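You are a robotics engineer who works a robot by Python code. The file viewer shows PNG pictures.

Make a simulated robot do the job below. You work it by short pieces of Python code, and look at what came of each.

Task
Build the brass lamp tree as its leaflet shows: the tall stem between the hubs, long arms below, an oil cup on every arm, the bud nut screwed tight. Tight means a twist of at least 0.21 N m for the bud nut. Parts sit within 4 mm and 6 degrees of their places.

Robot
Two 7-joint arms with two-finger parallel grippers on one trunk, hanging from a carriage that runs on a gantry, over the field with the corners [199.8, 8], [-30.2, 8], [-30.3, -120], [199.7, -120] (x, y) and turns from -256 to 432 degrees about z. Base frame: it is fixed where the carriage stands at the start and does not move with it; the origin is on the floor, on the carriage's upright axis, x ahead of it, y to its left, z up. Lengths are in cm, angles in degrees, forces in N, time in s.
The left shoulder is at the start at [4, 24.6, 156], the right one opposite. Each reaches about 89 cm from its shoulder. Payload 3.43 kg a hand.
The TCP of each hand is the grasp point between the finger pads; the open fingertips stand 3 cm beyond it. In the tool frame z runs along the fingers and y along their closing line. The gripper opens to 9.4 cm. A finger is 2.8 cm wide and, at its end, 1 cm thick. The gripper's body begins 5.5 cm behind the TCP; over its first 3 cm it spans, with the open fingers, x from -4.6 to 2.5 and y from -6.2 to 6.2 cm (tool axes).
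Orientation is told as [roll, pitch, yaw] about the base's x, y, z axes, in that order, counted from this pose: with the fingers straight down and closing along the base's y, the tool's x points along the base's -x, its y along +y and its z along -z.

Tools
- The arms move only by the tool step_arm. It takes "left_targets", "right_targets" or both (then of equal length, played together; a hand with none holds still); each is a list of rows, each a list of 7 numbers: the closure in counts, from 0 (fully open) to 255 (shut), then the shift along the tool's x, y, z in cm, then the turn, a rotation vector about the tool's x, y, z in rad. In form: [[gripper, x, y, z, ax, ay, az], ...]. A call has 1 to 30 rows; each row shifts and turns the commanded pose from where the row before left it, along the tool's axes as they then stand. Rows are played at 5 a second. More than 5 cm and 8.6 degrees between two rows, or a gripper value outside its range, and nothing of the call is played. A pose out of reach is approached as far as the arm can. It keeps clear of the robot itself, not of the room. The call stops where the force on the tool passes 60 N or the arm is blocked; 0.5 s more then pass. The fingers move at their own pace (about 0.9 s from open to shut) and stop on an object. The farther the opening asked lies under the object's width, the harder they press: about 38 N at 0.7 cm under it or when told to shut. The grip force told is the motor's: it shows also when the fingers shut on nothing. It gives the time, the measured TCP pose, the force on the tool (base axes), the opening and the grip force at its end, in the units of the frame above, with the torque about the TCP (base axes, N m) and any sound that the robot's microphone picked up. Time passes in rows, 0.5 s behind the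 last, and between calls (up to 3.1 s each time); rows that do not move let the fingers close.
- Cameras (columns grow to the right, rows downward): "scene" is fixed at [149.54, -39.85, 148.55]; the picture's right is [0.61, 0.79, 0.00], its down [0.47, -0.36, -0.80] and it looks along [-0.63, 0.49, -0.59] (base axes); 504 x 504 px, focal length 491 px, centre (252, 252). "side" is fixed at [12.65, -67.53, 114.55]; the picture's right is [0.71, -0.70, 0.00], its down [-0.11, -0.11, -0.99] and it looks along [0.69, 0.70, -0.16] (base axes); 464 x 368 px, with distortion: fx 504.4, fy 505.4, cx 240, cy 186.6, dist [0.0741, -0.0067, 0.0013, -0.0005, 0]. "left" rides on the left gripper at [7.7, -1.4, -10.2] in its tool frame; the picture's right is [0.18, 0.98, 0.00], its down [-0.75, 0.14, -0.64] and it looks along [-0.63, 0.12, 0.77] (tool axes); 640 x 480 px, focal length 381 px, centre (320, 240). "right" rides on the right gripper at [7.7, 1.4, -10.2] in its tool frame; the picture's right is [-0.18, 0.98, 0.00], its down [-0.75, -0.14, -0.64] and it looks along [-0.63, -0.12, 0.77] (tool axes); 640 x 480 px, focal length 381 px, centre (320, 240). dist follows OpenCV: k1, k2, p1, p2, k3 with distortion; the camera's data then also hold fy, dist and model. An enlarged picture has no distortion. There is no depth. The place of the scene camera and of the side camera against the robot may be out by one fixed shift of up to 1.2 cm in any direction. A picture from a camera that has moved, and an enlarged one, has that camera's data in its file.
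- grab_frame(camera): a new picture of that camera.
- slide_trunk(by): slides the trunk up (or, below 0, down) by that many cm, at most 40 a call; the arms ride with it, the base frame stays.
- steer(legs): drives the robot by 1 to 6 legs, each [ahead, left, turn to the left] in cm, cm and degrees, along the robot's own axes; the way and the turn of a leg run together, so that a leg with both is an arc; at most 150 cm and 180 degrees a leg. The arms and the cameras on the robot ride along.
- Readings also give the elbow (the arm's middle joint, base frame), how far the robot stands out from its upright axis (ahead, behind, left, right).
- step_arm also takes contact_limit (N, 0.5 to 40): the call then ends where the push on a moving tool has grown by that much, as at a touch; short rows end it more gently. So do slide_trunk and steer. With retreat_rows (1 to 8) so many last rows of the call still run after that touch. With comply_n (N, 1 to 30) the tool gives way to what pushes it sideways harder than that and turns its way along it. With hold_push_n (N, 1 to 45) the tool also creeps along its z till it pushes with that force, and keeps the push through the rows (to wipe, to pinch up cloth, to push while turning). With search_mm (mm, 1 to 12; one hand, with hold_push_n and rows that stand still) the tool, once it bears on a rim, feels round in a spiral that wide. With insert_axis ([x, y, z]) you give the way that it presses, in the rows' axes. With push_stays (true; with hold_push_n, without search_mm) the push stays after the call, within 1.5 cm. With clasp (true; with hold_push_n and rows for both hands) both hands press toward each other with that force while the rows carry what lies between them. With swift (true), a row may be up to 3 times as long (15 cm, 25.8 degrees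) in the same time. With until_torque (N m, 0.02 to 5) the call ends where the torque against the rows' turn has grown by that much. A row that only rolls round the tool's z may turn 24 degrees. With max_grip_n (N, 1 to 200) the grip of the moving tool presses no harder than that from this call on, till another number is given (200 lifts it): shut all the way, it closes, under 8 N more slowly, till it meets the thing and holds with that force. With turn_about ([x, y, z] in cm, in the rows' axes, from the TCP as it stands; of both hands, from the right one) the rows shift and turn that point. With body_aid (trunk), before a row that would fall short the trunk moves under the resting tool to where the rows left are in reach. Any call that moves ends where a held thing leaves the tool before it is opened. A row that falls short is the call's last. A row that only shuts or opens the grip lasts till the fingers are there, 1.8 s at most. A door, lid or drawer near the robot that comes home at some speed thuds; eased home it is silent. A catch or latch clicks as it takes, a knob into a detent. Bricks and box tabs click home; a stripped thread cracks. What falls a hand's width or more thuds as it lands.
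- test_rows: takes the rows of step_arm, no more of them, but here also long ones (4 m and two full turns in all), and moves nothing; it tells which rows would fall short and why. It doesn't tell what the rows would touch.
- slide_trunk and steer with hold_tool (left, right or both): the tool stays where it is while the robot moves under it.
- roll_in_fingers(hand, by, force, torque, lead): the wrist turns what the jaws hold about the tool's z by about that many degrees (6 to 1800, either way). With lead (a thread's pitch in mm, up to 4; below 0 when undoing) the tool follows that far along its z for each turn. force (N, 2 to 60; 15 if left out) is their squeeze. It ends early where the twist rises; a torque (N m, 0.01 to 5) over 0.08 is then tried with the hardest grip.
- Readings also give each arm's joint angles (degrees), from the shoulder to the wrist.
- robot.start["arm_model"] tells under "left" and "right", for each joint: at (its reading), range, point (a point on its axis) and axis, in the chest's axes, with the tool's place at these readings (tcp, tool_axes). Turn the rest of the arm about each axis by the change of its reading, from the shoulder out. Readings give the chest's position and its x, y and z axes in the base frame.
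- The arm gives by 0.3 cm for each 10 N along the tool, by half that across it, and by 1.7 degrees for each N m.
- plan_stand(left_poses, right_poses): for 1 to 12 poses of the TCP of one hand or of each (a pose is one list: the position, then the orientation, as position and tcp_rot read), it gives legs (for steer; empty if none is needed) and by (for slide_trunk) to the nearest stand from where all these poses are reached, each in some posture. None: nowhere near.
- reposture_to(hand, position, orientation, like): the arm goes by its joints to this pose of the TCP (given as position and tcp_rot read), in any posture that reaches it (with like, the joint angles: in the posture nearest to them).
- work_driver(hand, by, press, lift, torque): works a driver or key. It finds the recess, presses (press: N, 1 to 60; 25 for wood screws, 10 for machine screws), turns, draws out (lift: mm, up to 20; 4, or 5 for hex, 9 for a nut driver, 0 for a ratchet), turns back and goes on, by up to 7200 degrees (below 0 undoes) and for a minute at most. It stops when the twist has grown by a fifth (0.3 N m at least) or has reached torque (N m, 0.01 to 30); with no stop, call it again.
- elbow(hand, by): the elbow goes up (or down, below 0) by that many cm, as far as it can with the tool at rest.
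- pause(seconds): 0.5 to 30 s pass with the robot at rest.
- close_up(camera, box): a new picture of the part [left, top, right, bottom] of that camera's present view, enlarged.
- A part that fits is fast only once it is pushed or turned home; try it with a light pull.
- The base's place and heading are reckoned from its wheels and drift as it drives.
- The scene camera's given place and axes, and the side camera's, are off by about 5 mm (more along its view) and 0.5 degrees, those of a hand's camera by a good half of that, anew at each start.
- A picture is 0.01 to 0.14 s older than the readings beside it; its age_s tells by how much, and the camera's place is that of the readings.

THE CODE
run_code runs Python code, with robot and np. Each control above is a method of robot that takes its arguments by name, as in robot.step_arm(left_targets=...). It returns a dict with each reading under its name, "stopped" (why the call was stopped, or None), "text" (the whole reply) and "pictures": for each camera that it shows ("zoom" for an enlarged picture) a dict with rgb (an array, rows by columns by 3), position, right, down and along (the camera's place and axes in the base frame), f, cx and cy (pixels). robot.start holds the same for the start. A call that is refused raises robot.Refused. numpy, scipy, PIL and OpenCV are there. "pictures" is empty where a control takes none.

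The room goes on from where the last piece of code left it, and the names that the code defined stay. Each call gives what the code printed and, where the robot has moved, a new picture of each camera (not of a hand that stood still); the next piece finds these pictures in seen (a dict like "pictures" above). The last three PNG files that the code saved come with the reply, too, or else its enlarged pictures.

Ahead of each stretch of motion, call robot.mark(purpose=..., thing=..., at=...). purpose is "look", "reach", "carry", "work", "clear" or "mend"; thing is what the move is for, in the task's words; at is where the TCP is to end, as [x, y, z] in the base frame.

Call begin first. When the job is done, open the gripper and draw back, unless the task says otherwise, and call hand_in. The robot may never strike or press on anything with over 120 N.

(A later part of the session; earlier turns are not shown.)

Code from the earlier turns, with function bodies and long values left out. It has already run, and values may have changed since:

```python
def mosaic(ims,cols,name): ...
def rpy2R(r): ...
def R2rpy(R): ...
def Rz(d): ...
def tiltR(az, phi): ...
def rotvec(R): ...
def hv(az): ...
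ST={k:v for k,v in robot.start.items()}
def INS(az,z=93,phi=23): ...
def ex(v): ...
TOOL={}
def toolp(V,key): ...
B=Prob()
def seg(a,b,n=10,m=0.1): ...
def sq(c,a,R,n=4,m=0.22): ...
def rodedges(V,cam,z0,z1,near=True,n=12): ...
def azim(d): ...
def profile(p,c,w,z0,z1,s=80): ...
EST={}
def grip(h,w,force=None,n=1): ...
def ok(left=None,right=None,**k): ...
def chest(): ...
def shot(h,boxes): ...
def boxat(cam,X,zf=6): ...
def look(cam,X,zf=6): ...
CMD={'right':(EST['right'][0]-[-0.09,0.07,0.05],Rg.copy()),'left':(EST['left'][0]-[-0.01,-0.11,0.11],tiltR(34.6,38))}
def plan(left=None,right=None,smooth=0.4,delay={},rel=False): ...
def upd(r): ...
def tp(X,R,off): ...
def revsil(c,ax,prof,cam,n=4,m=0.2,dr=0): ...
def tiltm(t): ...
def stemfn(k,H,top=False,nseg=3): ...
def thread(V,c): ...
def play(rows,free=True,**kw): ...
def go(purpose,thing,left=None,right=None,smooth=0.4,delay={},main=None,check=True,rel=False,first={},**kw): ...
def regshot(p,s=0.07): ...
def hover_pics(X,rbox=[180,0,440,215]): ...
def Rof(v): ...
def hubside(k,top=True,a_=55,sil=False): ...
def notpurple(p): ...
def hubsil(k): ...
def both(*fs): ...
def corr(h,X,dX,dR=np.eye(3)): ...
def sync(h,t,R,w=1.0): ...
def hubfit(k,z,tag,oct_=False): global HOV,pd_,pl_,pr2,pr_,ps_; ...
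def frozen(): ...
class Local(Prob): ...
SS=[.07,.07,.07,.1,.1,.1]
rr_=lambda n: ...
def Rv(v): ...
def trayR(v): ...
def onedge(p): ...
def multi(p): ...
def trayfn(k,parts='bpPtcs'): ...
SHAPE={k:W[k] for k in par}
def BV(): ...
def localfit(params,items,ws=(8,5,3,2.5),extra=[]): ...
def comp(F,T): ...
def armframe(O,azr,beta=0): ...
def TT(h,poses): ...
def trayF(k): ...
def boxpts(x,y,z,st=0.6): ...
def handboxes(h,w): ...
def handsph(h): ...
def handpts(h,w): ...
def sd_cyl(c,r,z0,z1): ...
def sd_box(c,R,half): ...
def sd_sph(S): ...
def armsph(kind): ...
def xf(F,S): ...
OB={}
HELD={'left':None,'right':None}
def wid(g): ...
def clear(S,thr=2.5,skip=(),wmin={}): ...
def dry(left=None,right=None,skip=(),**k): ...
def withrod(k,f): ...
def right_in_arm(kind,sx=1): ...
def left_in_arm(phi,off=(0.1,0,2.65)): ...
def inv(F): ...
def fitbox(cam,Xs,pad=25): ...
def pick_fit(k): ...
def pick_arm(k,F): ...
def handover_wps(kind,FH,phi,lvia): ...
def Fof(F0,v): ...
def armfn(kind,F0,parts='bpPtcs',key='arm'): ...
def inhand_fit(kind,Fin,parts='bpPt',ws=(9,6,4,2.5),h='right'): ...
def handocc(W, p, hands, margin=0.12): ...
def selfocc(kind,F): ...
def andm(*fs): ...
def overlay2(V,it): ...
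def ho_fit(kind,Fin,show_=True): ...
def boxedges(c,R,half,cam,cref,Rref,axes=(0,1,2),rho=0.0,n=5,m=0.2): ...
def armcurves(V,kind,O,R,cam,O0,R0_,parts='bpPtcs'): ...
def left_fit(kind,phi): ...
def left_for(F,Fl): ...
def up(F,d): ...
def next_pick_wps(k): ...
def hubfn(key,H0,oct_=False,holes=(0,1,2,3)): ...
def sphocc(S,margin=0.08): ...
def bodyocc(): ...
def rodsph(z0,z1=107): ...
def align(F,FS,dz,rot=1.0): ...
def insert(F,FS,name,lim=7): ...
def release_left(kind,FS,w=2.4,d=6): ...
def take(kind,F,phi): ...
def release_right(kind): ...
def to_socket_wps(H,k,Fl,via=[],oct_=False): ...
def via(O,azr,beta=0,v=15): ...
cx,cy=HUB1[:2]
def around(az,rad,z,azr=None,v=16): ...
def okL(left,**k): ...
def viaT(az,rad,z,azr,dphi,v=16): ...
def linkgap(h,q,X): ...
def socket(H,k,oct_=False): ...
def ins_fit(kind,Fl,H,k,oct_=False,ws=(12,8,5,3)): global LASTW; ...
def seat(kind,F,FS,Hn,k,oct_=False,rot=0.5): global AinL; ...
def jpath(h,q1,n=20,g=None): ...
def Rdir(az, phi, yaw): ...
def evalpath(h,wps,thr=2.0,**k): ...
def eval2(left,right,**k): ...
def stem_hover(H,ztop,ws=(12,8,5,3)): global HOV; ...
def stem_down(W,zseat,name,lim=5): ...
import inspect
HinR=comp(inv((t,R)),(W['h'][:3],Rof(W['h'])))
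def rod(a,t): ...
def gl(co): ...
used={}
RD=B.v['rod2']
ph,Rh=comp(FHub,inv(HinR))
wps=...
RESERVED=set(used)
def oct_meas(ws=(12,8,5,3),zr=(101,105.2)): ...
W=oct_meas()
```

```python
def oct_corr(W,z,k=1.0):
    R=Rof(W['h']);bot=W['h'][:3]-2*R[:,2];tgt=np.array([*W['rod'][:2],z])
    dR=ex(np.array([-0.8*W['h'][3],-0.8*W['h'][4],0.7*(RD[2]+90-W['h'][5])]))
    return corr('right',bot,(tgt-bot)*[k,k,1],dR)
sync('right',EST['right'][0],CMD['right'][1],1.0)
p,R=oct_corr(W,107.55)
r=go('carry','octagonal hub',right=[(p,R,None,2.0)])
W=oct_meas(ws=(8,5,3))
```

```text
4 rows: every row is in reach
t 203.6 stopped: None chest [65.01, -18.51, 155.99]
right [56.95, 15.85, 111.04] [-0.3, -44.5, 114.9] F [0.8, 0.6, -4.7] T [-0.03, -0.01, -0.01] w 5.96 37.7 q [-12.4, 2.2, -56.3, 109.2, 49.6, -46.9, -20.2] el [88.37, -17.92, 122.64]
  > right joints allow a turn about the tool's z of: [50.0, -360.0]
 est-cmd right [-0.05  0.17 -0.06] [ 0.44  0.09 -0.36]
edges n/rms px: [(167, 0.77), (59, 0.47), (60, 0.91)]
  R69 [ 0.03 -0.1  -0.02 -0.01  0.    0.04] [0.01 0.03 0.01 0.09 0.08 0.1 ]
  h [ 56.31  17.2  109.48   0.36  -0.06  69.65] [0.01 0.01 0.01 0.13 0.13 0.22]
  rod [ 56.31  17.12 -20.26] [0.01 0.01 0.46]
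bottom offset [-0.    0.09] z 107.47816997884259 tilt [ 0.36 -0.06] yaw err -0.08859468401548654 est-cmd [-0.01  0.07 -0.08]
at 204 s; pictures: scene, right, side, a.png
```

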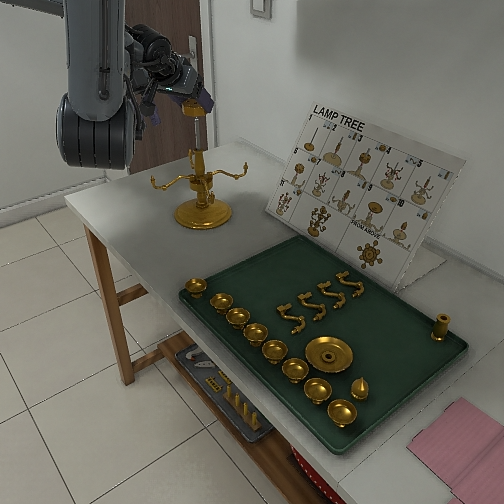

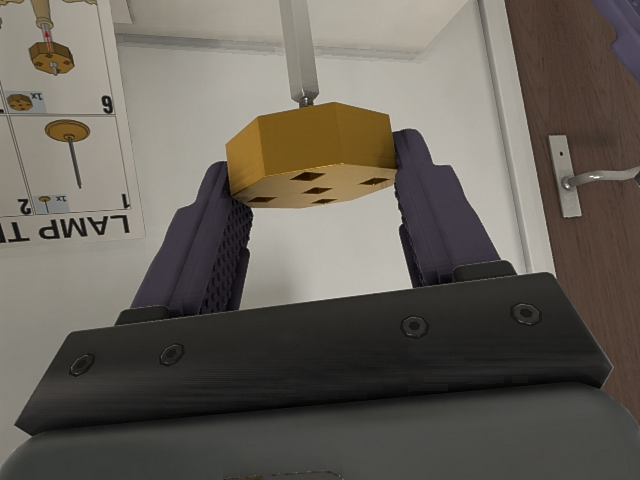

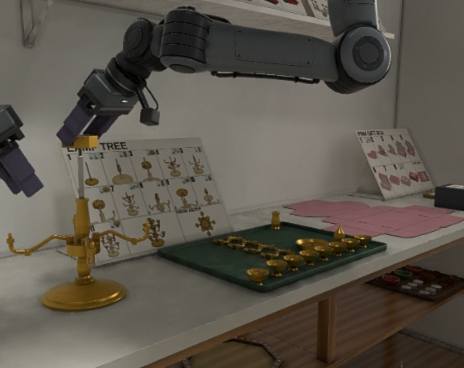

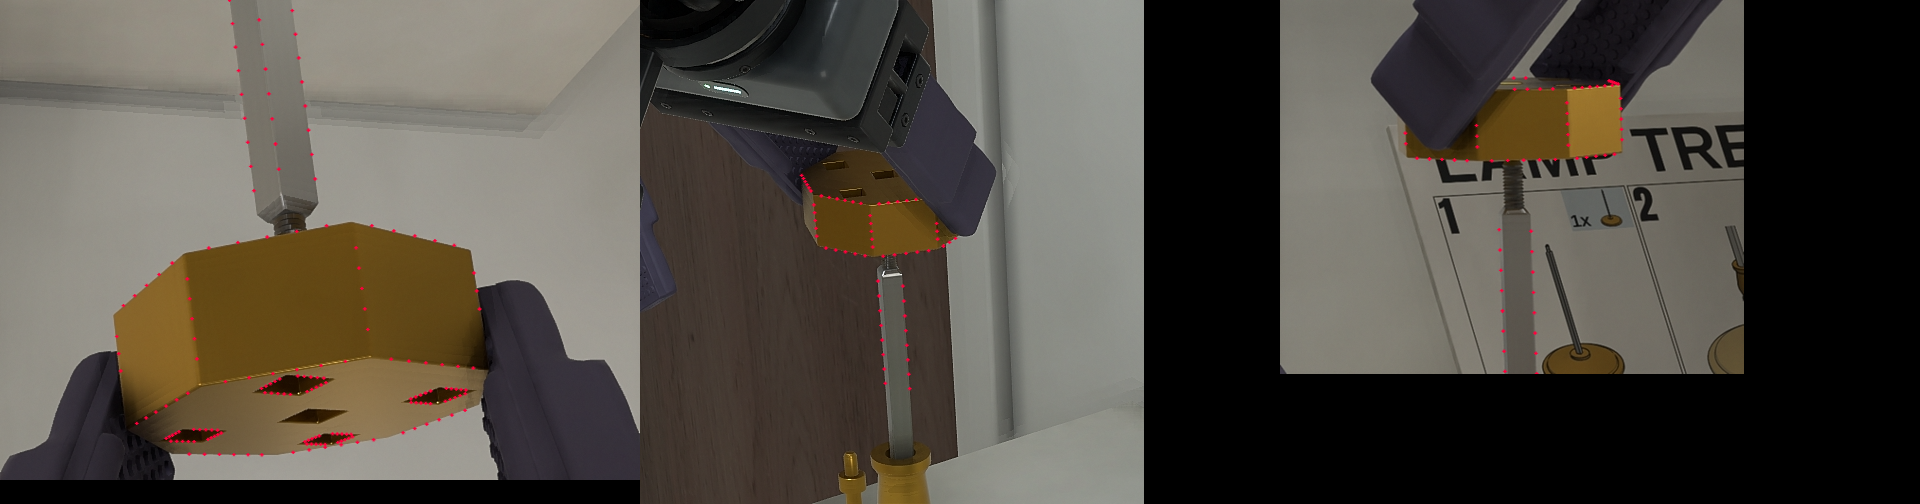

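```python
sync('right',EST['right'][0],CMD['right'][1],1.0)
p,R=oct_corr(W,107.25,0.85)
wp=[(p,R,None,1.5),(p-[0,0,107.25-98.15+0.35],R,None,6)]
dry(right=wp,skip=('rod','stack','tallp'))
r=go('carry','octagonal hub',right=wp,contact_limit=6)
print(comp(EST['right'],HinR)[0])
```

```text
11 rows: every row is in reach
clearances: []
11 rows: every row is in reach
t 208.4 stopped: stopped in row 11 (right hand): the force on the tool changed by as much as was asked; the commanded pose now lies on the row's line, as far along as the tool got chest [65.01, -18.52, 155.99]
right [56.83, 15.78, 101.56] [0.2, -44.2, 114.8] F [1.2, 0.0, -3.3] T [-0.04, -0.01, -0.03] w 5.96 37.9 q [-12.9, 3.0, -51.6, 94.5, 34.4, -36.4, -4.9] el [88.84, -18.38, 122.45]
  > right joints allow a turn about the tool's z of: [50.0, -350.0]
  > stopped in row 11 (right hand): the force on the tool changed by as much as was asked; the commanded pose now lies on the row's line, as far along as the tool got
 est-cmd right [-0.07  0.05 -0.  ] [ 0.23  0.22 -0.19]
[ 56.25  17.21 100.09]
at 208 s; pictures: scene, right, side
```

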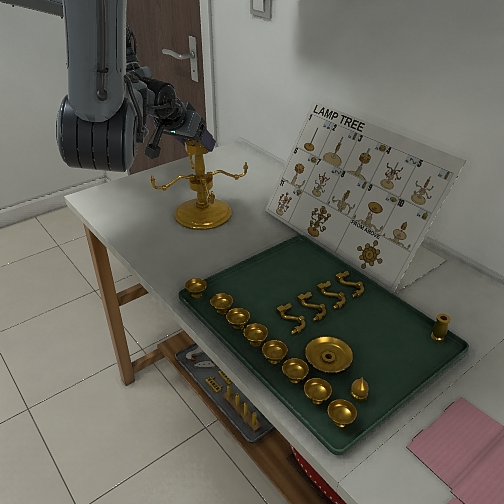

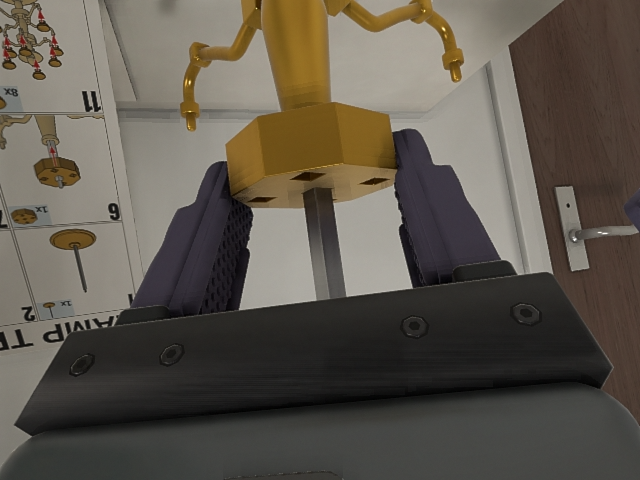

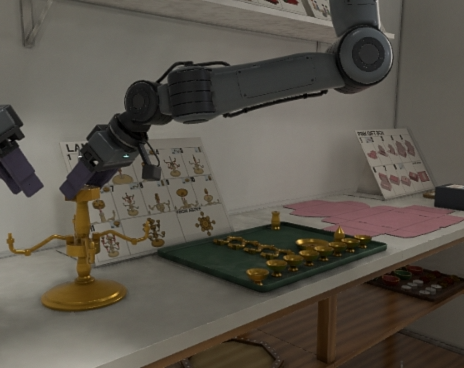

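```python
p3=look('side',[56.3,17.1,98.5],6);p2=look('scene',[56.3,17.1,98.5],6)
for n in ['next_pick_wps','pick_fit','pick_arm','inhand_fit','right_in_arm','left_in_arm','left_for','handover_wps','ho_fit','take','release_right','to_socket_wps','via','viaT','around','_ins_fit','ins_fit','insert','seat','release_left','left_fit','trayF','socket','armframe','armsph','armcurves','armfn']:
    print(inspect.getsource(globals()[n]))
print(SHAPE)
```

```text
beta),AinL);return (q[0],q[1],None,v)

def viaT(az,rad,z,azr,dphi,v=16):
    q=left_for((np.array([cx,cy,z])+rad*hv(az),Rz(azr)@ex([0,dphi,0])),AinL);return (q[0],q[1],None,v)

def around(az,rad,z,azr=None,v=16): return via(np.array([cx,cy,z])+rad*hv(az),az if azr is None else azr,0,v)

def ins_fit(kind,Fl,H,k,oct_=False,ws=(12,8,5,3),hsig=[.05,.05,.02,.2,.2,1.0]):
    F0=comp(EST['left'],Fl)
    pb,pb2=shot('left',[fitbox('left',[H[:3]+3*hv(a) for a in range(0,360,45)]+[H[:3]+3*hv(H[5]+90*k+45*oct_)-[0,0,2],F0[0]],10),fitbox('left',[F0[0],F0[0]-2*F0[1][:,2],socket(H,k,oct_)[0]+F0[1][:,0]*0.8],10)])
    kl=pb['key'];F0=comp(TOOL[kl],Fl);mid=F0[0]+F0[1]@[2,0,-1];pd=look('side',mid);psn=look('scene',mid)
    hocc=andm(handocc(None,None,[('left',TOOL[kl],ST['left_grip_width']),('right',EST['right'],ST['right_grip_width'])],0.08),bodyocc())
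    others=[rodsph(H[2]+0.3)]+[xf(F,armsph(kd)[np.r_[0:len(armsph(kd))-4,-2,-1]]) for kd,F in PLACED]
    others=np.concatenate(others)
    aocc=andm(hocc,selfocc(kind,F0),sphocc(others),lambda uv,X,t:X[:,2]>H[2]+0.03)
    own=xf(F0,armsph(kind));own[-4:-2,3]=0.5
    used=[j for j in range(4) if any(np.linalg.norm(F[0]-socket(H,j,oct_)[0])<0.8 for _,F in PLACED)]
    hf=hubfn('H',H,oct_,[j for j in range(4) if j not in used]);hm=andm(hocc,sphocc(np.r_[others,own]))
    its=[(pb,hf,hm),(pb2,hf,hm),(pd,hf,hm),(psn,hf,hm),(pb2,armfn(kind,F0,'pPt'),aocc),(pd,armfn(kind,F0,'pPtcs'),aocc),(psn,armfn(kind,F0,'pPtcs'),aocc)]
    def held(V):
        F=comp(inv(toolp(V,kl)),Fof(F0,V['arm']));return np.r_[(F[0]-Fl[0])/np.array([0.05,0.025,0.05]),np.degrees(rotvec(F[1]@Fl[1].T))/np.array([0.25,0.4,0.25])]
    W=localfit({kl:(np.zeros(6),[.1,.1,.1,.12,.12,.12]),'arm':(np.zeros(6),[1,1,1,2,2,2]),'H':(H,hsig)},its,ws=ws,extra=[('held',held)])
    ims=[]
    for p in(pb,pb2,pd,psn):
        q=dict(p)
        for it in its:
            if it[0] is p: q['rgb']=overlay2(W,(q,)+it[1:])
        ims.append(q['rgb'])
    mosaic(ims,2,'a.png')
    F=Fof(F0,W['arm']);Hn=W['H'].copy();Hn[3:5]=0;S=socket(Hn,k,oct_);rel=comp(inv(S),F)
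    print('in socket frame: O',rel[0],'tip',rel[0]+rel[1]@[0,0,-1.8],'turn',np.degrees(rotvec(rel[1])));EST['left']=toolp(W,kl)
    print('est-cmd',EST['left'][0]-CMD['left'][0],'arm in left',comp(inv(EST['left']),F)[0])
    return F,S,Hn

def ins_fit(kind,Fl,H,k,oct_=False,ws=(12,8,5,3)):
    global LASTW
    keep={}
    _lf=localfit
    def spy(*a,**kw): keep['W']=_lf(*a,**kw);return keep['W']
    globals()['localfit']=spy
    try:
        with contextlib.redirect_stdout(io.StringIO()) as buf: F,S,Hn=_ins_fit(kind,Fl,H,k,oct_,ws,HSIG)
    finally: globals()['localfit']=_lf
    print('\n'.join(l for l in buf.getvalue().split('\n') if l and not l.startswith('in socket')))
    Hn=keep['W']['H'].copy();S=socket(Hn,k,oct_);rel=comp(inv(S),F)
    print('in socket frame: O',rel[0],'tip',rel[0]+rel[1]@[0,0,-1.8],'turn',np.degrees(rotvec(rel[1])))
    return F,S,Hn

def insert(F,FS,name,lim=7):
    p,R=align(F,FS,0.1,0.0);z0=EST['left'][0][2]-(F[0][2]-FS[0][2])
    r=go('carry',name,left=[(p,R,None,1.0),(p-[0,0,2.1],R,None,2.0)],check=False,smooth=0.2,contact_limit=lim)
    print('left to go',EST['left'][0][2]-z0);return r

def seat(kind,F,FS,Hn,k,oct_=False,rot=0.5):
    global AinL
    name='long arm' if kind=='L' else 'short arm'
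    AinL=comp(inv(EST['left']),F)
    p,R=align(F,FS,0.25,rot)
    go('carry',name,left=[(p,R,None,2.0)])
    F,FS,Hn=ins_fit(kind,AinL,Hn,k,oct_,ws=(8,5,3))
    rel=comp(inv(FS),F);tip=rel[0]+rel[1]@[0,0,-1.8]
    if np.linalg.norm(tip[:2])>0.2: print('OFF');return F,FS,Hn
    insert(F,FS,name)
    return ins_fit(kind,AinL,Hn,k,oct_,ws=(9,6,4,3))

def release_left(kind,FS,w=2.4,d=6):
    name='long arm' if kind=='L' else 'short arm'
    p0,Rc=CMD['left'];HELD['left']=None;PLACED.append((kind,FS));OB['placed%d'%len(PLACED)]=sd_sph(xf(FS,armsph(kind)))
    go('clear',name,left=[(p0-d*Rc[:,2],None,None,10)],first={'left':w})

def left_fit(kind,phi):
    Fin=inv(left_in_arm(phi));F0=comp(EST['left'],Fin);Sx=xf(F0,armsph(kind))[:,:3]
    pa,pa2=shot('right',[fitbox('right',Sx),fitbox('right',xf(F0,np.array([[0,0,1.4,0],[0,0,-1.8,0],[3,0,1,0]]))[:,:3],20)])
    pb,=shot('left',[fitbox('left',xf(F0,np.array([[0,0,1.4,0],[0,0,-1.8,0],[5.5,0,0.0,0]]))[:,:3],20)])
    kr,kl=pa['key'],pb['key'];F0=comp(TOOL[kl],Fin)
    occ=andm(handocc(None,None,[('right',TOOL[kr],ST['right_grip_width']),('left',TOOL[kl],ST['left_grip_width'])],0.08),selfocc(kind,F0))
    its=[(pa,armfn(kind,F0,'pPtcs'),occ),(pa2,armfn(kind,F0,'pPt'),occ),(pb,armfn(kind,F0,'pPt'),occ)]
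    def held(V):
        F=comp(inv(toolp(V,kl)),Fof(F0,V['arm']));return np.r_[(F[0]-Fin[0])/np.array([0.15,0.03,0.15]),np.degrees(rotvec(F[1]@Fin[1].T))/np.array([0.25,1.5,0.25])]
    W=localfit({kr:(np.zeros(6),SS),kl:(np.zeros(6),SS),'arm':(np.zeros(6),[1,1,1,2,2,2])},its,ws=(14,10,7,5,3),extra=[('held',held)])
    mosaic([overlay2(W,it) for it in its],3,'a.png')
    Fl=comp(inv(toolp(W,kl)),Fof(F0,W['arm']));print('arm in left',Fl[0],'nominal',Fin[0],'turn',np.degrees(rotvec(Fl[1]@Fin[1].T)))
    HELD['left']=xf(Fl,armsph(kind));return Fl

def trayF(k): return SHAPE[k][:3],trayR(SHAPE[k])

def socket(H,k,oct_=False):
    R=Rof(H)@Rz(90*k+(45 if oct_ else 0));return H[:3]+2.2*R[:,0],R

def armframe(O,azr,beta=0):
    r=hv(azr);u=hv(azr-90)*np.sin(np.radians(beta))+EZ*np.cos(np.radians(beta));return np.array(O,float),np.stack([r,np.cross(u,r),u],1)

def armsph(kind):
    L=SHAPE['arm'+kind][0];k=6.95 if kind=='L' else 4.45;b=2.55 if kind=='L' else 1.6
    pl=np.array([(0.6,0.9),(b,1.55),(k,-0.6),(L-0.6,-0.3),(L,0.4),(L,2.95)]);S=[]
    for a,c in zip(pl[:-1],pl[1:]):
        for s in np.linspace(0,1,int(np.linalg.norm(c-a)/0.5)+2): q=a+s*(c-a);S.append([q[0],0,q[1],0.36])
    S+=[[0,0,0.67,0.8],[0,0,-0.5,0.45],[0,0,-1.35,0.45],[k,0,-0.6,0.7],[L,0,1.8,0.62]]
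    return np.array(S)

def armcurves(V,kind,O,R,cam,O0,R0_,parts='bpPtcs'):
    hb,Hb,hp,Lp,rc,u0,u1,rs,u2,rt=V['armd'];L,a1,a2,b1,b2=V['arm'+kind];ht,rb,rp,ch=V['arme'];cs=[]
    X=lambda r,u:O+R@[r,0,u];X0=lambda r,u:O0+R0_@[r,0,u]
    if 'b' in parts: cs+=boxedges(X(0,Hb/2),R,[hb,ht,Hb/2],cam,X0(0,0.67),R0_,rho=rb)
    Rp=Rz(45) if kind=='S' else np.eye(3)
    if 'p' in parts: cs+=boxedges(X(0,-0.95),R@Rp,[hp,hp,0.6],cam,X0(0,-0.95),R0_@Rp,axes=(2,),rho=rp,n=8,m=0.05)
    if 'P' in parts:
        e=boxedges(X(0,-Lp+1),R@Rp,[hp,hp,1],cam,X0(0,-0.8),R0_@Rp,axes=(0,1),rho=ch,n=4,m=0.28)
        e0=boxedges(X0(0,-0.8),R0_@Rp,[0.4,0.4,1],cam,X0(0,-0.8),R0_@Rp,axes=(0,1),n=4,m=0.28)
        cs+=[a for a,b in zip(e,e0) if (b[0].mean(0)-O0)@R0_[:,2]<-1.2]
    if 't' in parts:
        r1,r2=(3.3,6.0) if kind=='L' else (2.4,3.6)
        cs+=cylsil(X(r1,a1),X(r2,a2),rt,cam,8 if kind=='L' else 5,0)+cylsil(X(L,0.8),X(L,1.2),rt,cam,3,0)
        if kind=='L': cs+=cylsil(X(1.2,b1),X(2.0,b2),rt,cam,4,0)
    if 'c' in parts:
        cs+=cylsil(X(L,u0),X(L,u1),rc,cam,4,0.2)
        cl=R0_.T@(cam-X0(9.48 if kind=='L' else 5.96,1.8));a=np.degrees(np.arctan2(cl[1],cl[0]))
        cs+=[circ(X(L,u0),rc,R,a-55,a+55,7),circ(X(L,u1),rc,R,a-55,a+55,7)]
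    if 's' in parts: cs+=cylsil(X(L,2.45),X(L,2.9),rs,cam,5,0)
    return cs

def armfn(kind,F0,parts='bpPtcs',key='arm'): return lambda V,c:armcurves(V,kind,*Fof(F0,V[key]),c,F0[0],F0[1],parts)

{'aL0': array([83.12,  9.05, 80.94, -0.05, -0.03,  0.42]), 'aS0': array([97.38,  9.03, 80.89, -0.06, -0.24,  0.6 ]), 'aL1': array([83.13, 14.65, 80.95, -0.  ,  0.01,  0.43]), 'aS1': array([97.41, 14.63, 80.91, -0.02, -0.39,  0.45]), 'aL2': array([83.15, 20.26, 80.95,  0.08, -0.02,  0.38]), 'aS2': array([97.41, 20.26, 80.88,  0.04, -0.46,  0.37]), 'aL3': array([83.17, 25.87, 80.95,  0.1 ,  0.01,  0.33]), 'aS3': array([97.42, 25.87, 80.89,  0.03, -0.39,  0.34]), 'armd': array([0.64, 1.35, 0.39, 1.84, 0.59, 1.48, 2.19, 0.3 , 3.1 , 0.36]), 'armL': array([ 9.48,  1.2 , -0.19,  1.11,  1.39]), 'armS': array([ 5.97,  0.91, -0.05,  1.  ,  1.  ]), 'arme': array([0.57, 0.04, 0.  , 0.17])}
at 208 s; pictures: 690_zoom.png, 691_zoom.png
```

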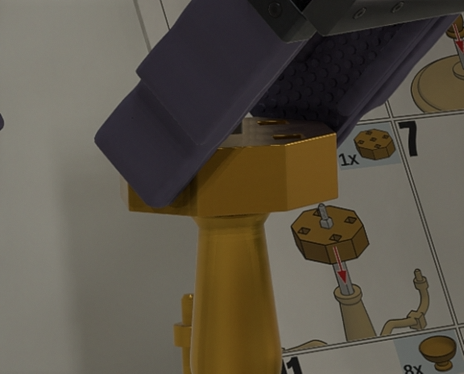

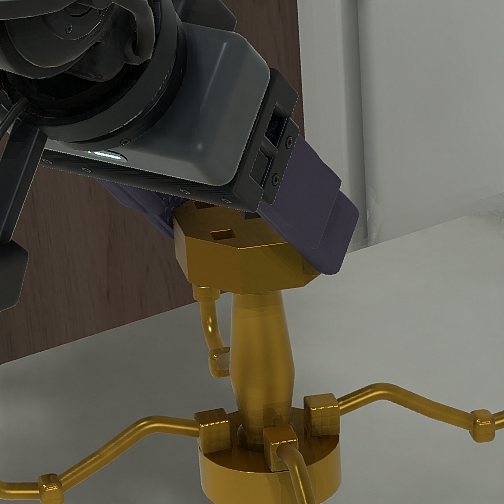

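```python
def left_in_arm(phi,off=(-0.2,0,2.65)):
    R=tiltR(180,phi);return np.array([0,0,1.03])-R@np.array(off),R
HUB2=np.array([RD[0],RD[1],100.12,0,0,-20.3])
OB['hub2']=sd_cyl.__call__ and None
OB.pop('hub2')
FH=armframe([78,18,100],-105,35)
for phi in (8,12,16):
    AinL=inv(left_in_arm(phi));hl=comp(FH,left_in_arm(phi))
    pre=[(np.array([55,4,112.]),tiltR(45,20)),(np.array([66,10,110.]),hl[1]),(hl[0]-6*hl[1][:,2],hl[1]),hl]
    print(phi,'handover',R2rpy(hl[1]),hl[0],TT('left',pre))
    for k,azs in ((1,[-130,-160,-190,-220,-245]),(3,[-80,-65]),(0,[-75,-45,-15,25]),(2,[-130,-155])):
        FS=socket(HUB2,k,True);hov=left_for(up(FS,[0,0,2.45]),AinL)
        vs=[left_for(armframe([76,18,106],-105,15),AinL)]+[left_for(armframe(np.array([68,18,112.])+s*(np.array([cx,cy,112])+4*hv(a)-[68,18,112]),a),AinL) for s,a in zip(np.linspace(0,1,len(azs)+1)[1:],azs)]
        print('  k',k,TT('left',pre+vs+[hov,left_for(FS,AinL)]))
```

```text
8 handover [-35.26  -6.55  79.61] [ 75.84  17.99 102.97] left hand would fall short: row 2, 3, 4 (row 2: the arm would meet the other arm; short by 12.7 cm and 44.0 degrees; another postu
  k 1 left hand would fall short: row 2, 3, 4, 5, 6, 7, 8, 9, 10, 11, 12 (row 2: the arm would meet the other arm; short by 12.7 cm and 
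  k 3 left hand would fall short: row 2, 3, 4, 5, 6, 7, 8, 9 (row 2: the arm would meet the other arm; short by 12.7 cm and 44.0 degrees
  k 0 left hand would fall short: row 2, 3, 4, 5, 6, 7, 8, 9, 10, 11 (row 2: the arm would meet the other arm; short by 12.7 cm and 44.0
  k 2 left hand would fall short: row 2, 3, 4, 5, 6, 7, 8, 9 (row 2: the arm would meet the other arm; short by 12.7 cm and 44.0 degrees
12 handover [-35.6   -9.81  81.95] [ 75.82  17.81 102.93] left hand would fall short: row 2, 3, 4 (row 2: the arm would meet the other arm; short by 12.7 cm and 44.0 degrees; another postu
  k 1 left hand would fall short: row 2, 3, 4, 5, 6, 7, 8, 9, 10, 11, 12 (row 2: the arm would meet the other arm; short by 12.7 cm and 
  k 3 left hand would fall short: row 2, 3, 4, 5, 6, 7, 8, 9 (row 2: the arm would meet the other arm; short by 12.7 cm and 44.0 degrees
  k 0 left hand would fall short: row 2, 3, 4, 5, 6, 7, 8, 9, 10, 11 (row 2: the arm would meet the other arm; short by 12.7 cm and 44.0
  k 2 left hand would fall short: row 2, 3, 4, 5, 6, 7, 8, 9 (row 2: the arm would meet the other arm; short by 12.7 cm and 44.0 degrees
16 handover [-36.07 -13.05  84.34] [ 75.81  17.63 102.89] left hand would fall short: row 2, 3, 4 (row 2: the arm would meet the other arm; short by 12.7 cm and 46.0 degrees; another postu
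  k 1 left hand would fall short: row 2, 3, 4, 5, 6, 7, 8, 9, 10, 11, 12 (row 2: the arm would meet the other arm; short by 12.7 cm and 
  k 3 left hand would fall short: row 2, 3, 4, 5, 6, 7, 8, 9 (row 2: the arm would meet the other arm; short by 12.7 cm and 46.0 degrees
  k 0 left hand would fall short: row 2, 3, 4, 5, 6, 7, 8, 9, 10, 11 (row 2: the arm would meet the other arm; short by 12.7 cm and 46.0
  k 2 left hand would fall short: row 2, 3, 4, 5, 6, 7, 8, 9 (row 2: the arm would meet the other arm; short by 12.7 cm and 46.0 degrees
at 208 s; pictures: scene, side
```

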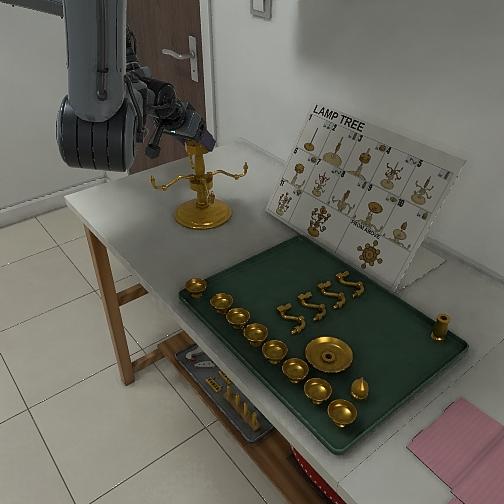

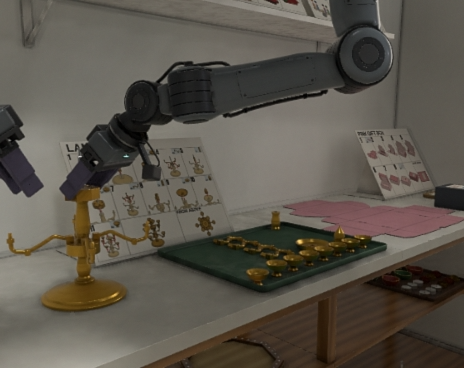

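```python
HELD['right']=None
OB['hub2']=sd_cyl(RD[:2],3.24,98.1,100.15)
pc_,Rc=CMD['right']
w1=[(pc_-6.5*Rc[:,2],None,None,10)]
dry(right=w1,skip=('hub2',))
r=go('clear','octagonal hub',right=w1,first={'right':7.4})
pc_,Rc=CMD['right']
w2=[(np.array([72,6,108.]),tiltR(105,30),None,20)]+next_pick_wps('aS0')
dry(right=w2,smooth=0.6)
```

```text
6 rows: every row is in reach
clearances: [((1.77, 0), ('r', 'fing', 'tallp')), ((2.18, 0), ('r', 'body', 'rod')), ((2.5, 2), ('r', 'fing', 'rod'))]
7 rows: every row is in reach
t 210.3 stopped: None chest [65.01, -18.51, 155.99]
right [58.95, 11.67, 106.3] [0.2, -44.2, 114.9] F [-0.1, -0.6, 0.3] T [-0.01, 0.0, -0.02] w 7.49 0.0 q [-19.0, 7.0, -55.5, 108.0, 43.5, -39.5, -13.3] el [91.61, -21.54, 123.46]
  > right joints allow a turn about the tool's z of: [70.0, -360.0]
 est-cmd right [ 0.04 -0.01  0.08] [ 0.25  0.26 -0.15]
20 rows: every row is in reach
clearances: [((2.23, 22), ('r', 'fing', 'aS0')), ((2.5, 22), ('r', 'fing', 'dish'))]
at 210 s; pictures: scene, right, side
```

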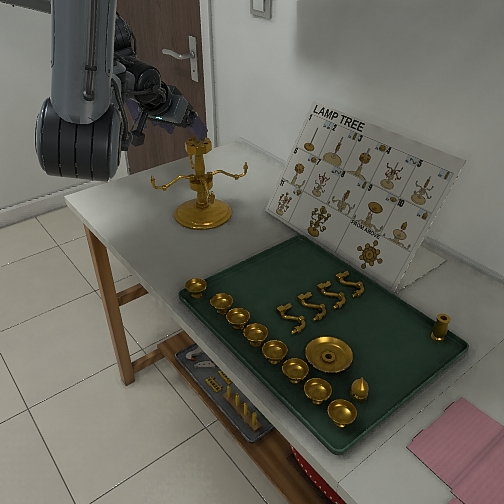

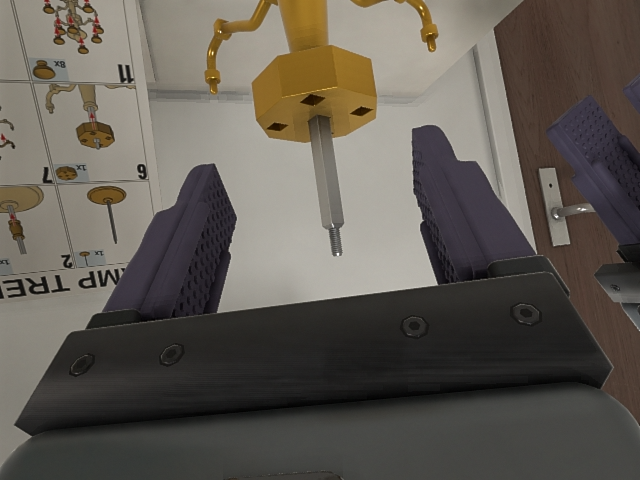

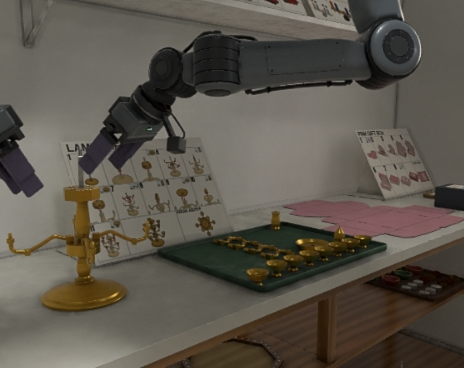

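```python
p1,=shot('right',[[210,20,420,270]]);kr=p1['key'];p2=look('scene',HUB2[:3],6);p3=look('side',HUB2[:3],6)
oc=andm(handocc(None,None,[('left',EST['left'],ST['left_grip_width']),('right',TOOL[kr],ST['right_grip_width'])],0.1),bodyocc())
hf=hubfn('H',HUB2,True);hm=andm(oc,sphocc(rodsph(100.4)))
its=[(p1,hf,hm),(p2,hf,hm),(p3,hf,hm),(p1,lambda V,c:rodedges(V,c,101,105.2)+thread(V,c),oc)]
W=localfit({kr:(np.zeros(6),SS),'H':(HUB2,[.1,.1,.2,1,1,2]),'rod':(B.v['rod2'],[.02,.02,.3])},its,ws=(10,6,4,3))
mosaic([overlay2(W,it) for it in its[:3]],3,'b.png');HUB2=W['H'].copy()
r=go('reach','short arm',right=w2,smooth=0.6)
F=pick_fit('aS0')
```

```text
edges n/rms px: [(119, 0.52), (115, 0.7), (134, 0.95), (46, 0.58)]
  R71 [ 0.06 -0.08  0.06  0.01 -0.05  0.  ] [0.02 0.04 0.02 0.09 0.08 0.1 ]
  H [ 56.3   17.1  100.14  -0.     0.03 -20.33] [0.01 0.01 0.01 0.14 0.14 0.27]
  rod [ 56.31  17.12 -20.22] [0.01 0.02 0.29]
20 rows: every row is in reach
t 214.9 stopped: None chest [65.0, -18.51, 156.0]
right [103.3, 6.92, 86.53] [-0.2, -0.4, 90.3] F [0.2, -0.2, -0.4] T [-0.01, 0.02, 0.01] w 2.86 0.0 q [-23.9, 15.2, 14.5, 82.3, -36.3, -55.9, 28.1] el [99.55, -21.83, 124.94]
  > right joints allow a turn about the tool's z of: [120.0, -270.0]
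 est-cmd right [-0.02 -0.02  0.03] [ 0.36  0.   -0.3 ]
edges n/rms px: [(92, 0.89)]
  R72 [-0.04 -0.01 -0.05  0.    0.02  0.01] [0.03 0.03 0.03 0.1  0.1  0.09]
  aS0 [97.39  9.04 80.9  -0.17 -0.35  0.58] [0.03 0.03 0.03 0.25 0.18 0.14]
est [103.29   6.86  86.49] cmd [103.36   6.9   86.52]
at 215 s; pictures: scene, right, side, b.png, a.png
```

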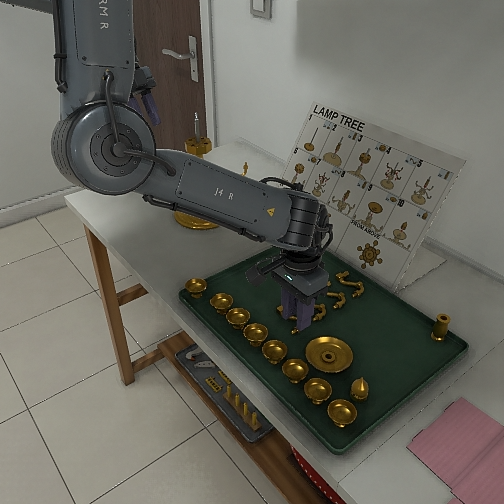

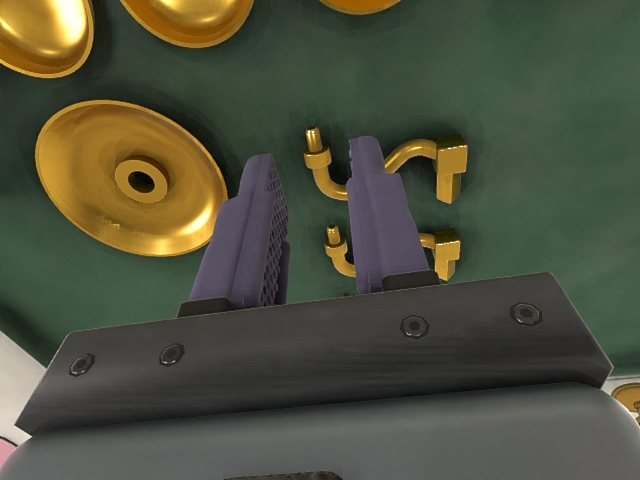

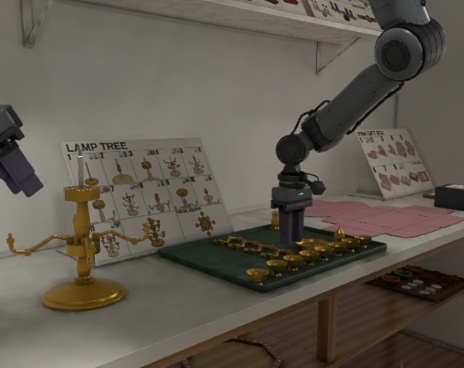

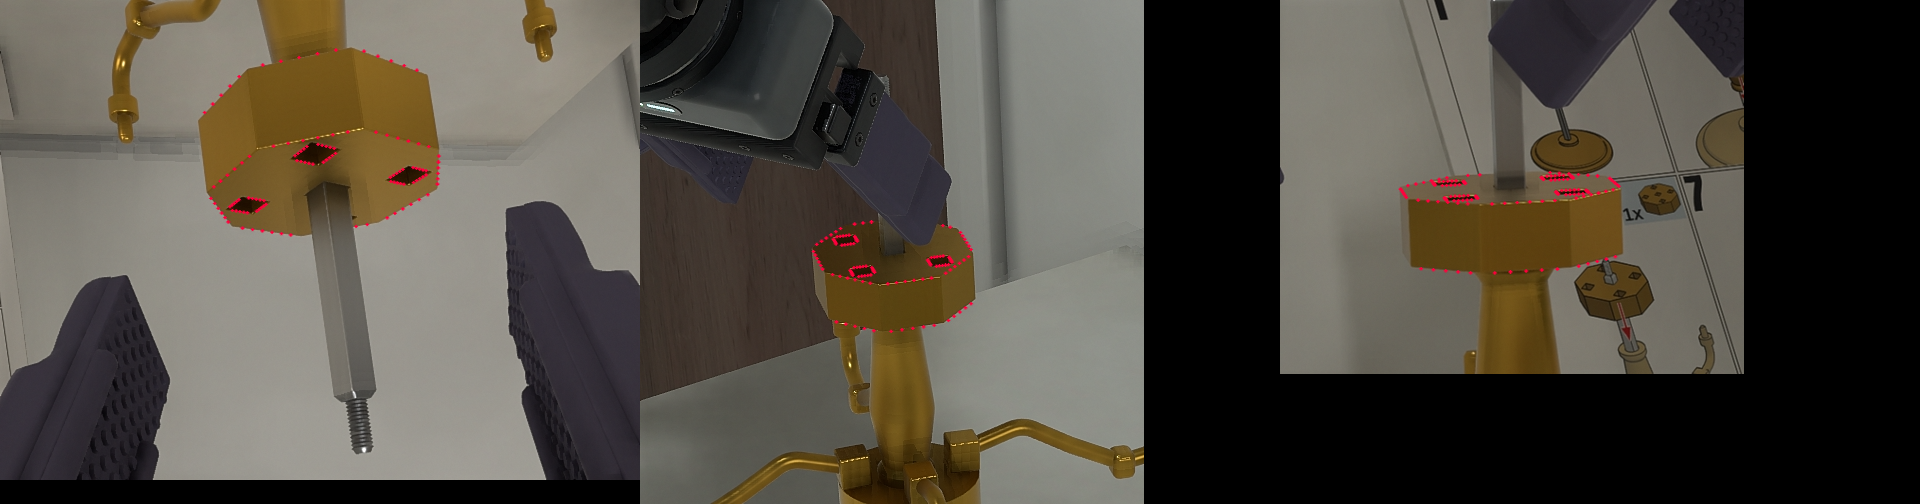

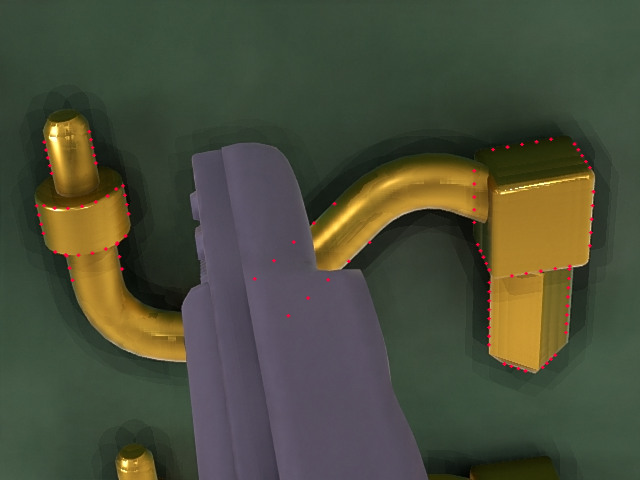

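```python
pk=comp(F,right_in_arm('S'));dry(right=[(pk[0],pk[1],None,5)],rel=True)
for phi in (8,12,16):
    AinL=inv(left_in_arm(phi));hl=comp(FH,left_in_arm(phi))
    pre=[(np.array([55,4,112.]),tiltR(45,20)),(np.array([66,10,110.]),hl[1]),(hl[0]-6*hl[1][:,2],hl[1]),hl]
    print(phi,'handover',R2rpy(hl[1]),hl[0],TT('left',pre))
    for k,azs in ((1,[-130,-160,-190,-220,-245]),(3,[-80,-65]),(0,[-75,-45,-15,25]),(2,[-130,-155])):
        FS=socket(HUB2,k,True);hov=left_for(up(FS,[0,0,2.45]),AinL)
        vs=[left_for(armframe([76,18,106],-105,15),AinL)]+[left_for(armframe(np.array([68,18,112.])+s*(np.array([cx,cy,112])+4*hv(a)-[68,18,112]),a),AinL) for s,a in zip(np.linspace(0,1,len(azs)+1)[1:],azs)]
        print('  k',k,TT('left',pre+vs+[hov,left_for(FS,AinL)]))
```

```text
5 rows: every row is in reach
clearances: [((0.19, 4), ('r', 'fing', 'table')), ((0.26, 4), ('r', 'fing', 'aS0')), ((1.84, 4), ('r', 'fing', 'dish'))]
8 handover [-35.26  -6.55  79.61] [ 75.84  17.99 102.97] every row is in reach
  k 1 every row is in reach
  k 3 left hand would fall short: row 6, 7, 8, 9 (row 6: joint 5, 7 at its end (1 is at the shoulder); short by 5.9 cm and 12.0 degrees;
  k 0 left hand would fall short: row 6, 7, 8, 9, 10, 11 (row 6: joint 5, 7 at its end (1 is at the shoulder); short by 5.2 cm and 15.0 
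  k 2 every row is in reach
12 handover [-35.6   -9.81  81.95] [ 75.82  17.81 102.93] every row is in reach
  k 1 every row is in reach
  k 3 left hand would fall short: row 6, 7, 8, 9 (row 6: joint 5, 7 at its end (1 is at the shoulder); short by 6.4 cm and 13.0 degrees;
  k 0 left hand would fall short: row 6, 7, 8, 9, 10, 11 (row 6: joint 5, 7 at its end (1 is at the shoulder); short by 5.4 cm and 16.0 
  k 2 every row is in reach
16 handover [-36.07 -13.05  84.34] [ 75.81  17.63 102.89] every row is in reach
  k 1 every row is in reach
  k 3 left hand would fall short: row 6, 7, 8, 9 (row 6: joint 5, 7 at its end (1 is at the shoulder); short by 6.7 cm and 14.0 degrees;
  k 0 left hand would fall short: row 6, 7, 8, 9, 10, 11 (row 6: joint 5, 7 at its end (1 is at the shoulder); short by 5.7 cm and 17.0 
  k 2 every row is in reach
at 215 s; pictures: scene, side
```

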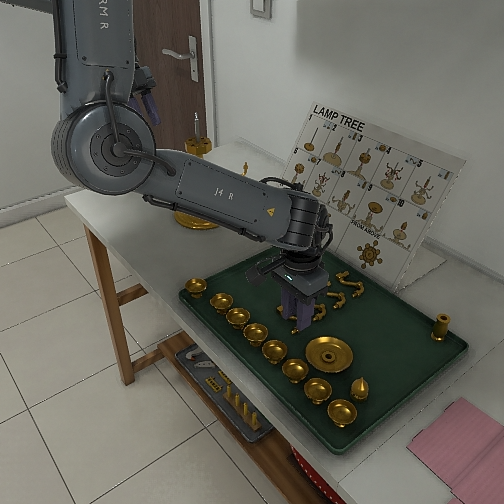

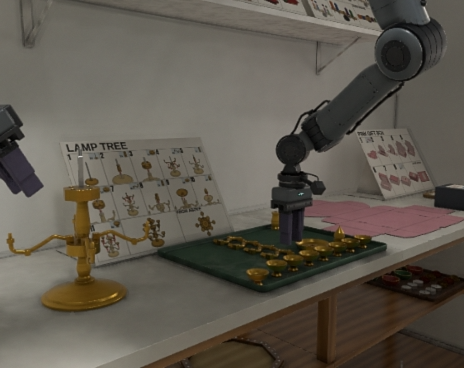

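```python
pick_arm('aS0',F)
AinR=inhand_fit('S',inv(right_in_arm('S')))
print(AinR[0],inv(right_in_arm('S'))[0])
phi=12
lvia=[(np.array([45,3,110.]),tiltR(25,25),None,16),(np.array([60,5,112.]),tiltR(65,20),None,20)]
left,right=handover_wps('S',FH,phi,lvia)
dry(left,right,smooth=0.6,delay={'left':1})
```

```text
5 rows: every row is in reach
t 216.4 stopped: None chest [65.0, -18.51, 156.0]
right [103.36, 6.97, 83.78] [-0.3, 0.5, 90.7] F [0.8, 0.5, -0.5] T [0.01, 0.01, 0.0] w 2.86 0.0 q [-20.9, 16.4, 10.8, 74.9, -31.8, -52.4, 25.2] el [99.7, -20.24, 124.72]
  > right joints allow a turn about the tool's z of: [120.0, -300.0]
 est-cmd right [-0.09 -0.02  0.07] [ 0.05  0.11 -0.15]
t 217.6 stopped: None chest [65.0, -18.51, 156.0]
right [103.37, 6.96, 83.77] [-0.3, 0.6, 90.7] F [0.3, 0.3, -0.9] T [0.03, 0.01, 0.02] w 1.09 27.0 q [-20.9, 16.4, 10.8, 74.9, -31.7, -52.4, 25.2] el [99.92, -20.41, 124.56]
  > right joints allow a turn about the tool's z of: [120.0, -300.0]
 est-cmd right [-0.08 -0.03  0.06] [ 0.    0.1  -0.15]
edges n/rms px: [(65, 1.07)]
  R74 [-0. -0.  0. -0.  0.  0.] [0. 0. 0. 0. 0. 0.]
  arm [ 0.02  0.01  0.06 -0.56  0.98  0.57] [0.01 0.02 0.02 0.44 0.34 0.22]
[-2.21  5.95  2.54] [-2.2   5.97  2.6 ]
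21 rows: every row is in reach
clearances: [((-0.15, 0), ('r', 'held', 'table')), ((0.28, 0), ('r', 'fing', 'table')), ((1.47, 0), ('r', 'held', 'aS1')), ((1.52, 23), ('l', 'fing', 'otherhand')), ((1.55, 20), ('r', 'fing', 'otherhand')), ((2.39, 20), ('r', 'held', 'otherhand'))]
at 218 s; pictures: scene, right, side, a.png
```

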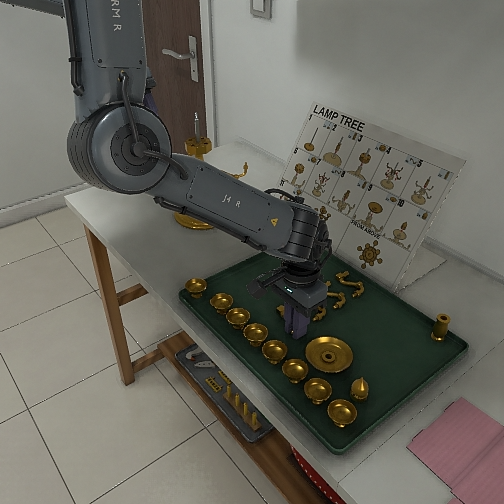

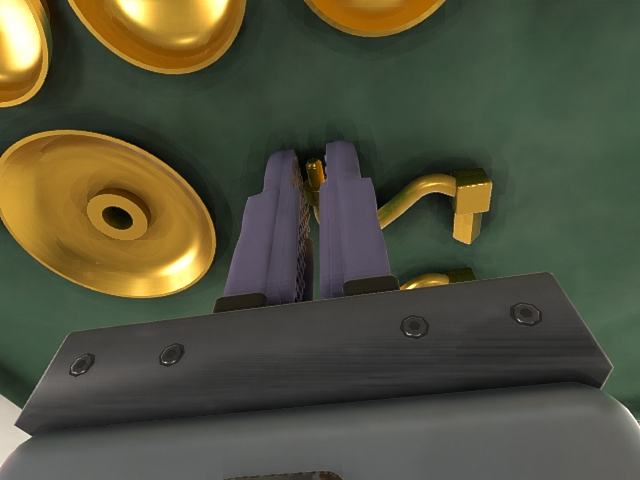

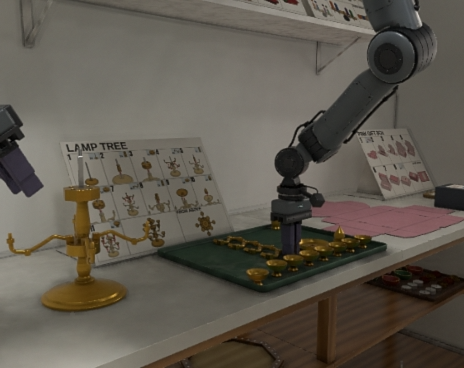

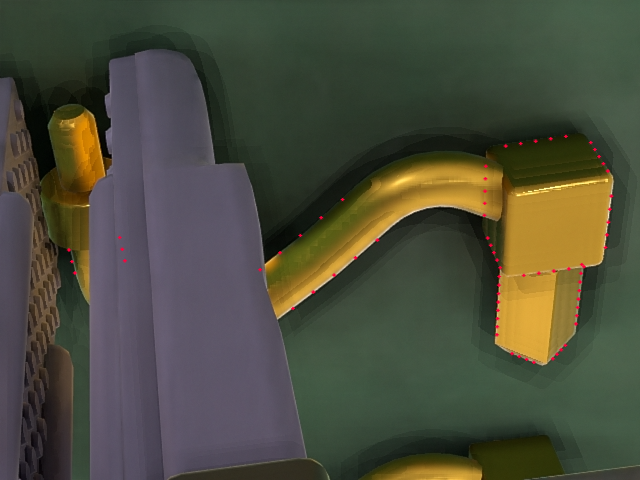

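```python
print(len(plan(right=right,smooth=0.6)[0]['right']),len(plan(left=left,smooth=0.6)[0]['left']))
dry(left,right,smooth=0.6,delay={'left':3})
r=go('carry','short arm',left=left,right=right,smooth=0.6,delay={'left':3})
F=ho_fit('S',AinR)
```

```text
21 19
22 rows: every row is in reach
clearances: [((-0.15, 0), ('r', 'held', 'table')), ((0.28, 0), ('r', 'fing', 'table')), ((1.47, 0), ('r', 'held', 'aS1')), ((1.5, 23), ('l', 'fing', 'otherhand')), ((1.55, 24), ('r', 'fing', 'otherhand')), ((2.39, 21), ('r', 'held', 'otherhand'))]
22 rows: every row is in reach
t 225.2 stopped: None chest [65.0, -18.51, 156.02]
left [73.64, 17.76, 105.71] [-35.3, -9.8, 82.1] F [-0.1, 0.3, -0.5] T [-0.03, 0.03, -0.01] w 3.0 0.1 q [40.6, 16.7, -80.4, 89.0, -43.9, -24.2, 116.4] el [31.63, 4.75, 131.52]
right [77.19, 11.93, 103.45] [0.2, 55.4, -14.9] F [0.4, 0.2, -0.8] T [-0.01, 0.03, -0.03] w 1.09 26.7 q [-22.1, 9.6, 11.9, 100.0, -75.6, -19.5, 172.2] el [96.29, -21.42, 124.08]
  > left joints allow a turn about the tool's z of: [330.0, -100.0]
  > right joints allow a turn about the tool's z of: [0.0, -360.0]
 est-cmd left [-0.09  0.12  0.02] [0.02 0.3  0.17]
 est-cmd right [-0.04 -0.07  0.08] [ 0.24  0.32 -0.07]
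edges n/rms px: [(52, 0.6), (27, 1.27)]
  R75 [-0.02 -0.01 -0.    0.01 -0.05  0.  ] [0.05 0.05 0.06 0.1  0.1  0.1 ]
  L75 [ 0.02  0.01  0.   -0.01  0.05  0.  ] [0.05 0.05 0.06 0.1  0.1  0.1 ]
  arm [-0.06  0.03 -0.1  -0.26 -1.29  0.41] [0.05 0.05 0.06 0.23 0.21 0.18]
arm in right [-2.26  5.97  2.64] [-2.21  5.95  2.54]
at 225 s; pictures: scene, right, left, side, a.png
```

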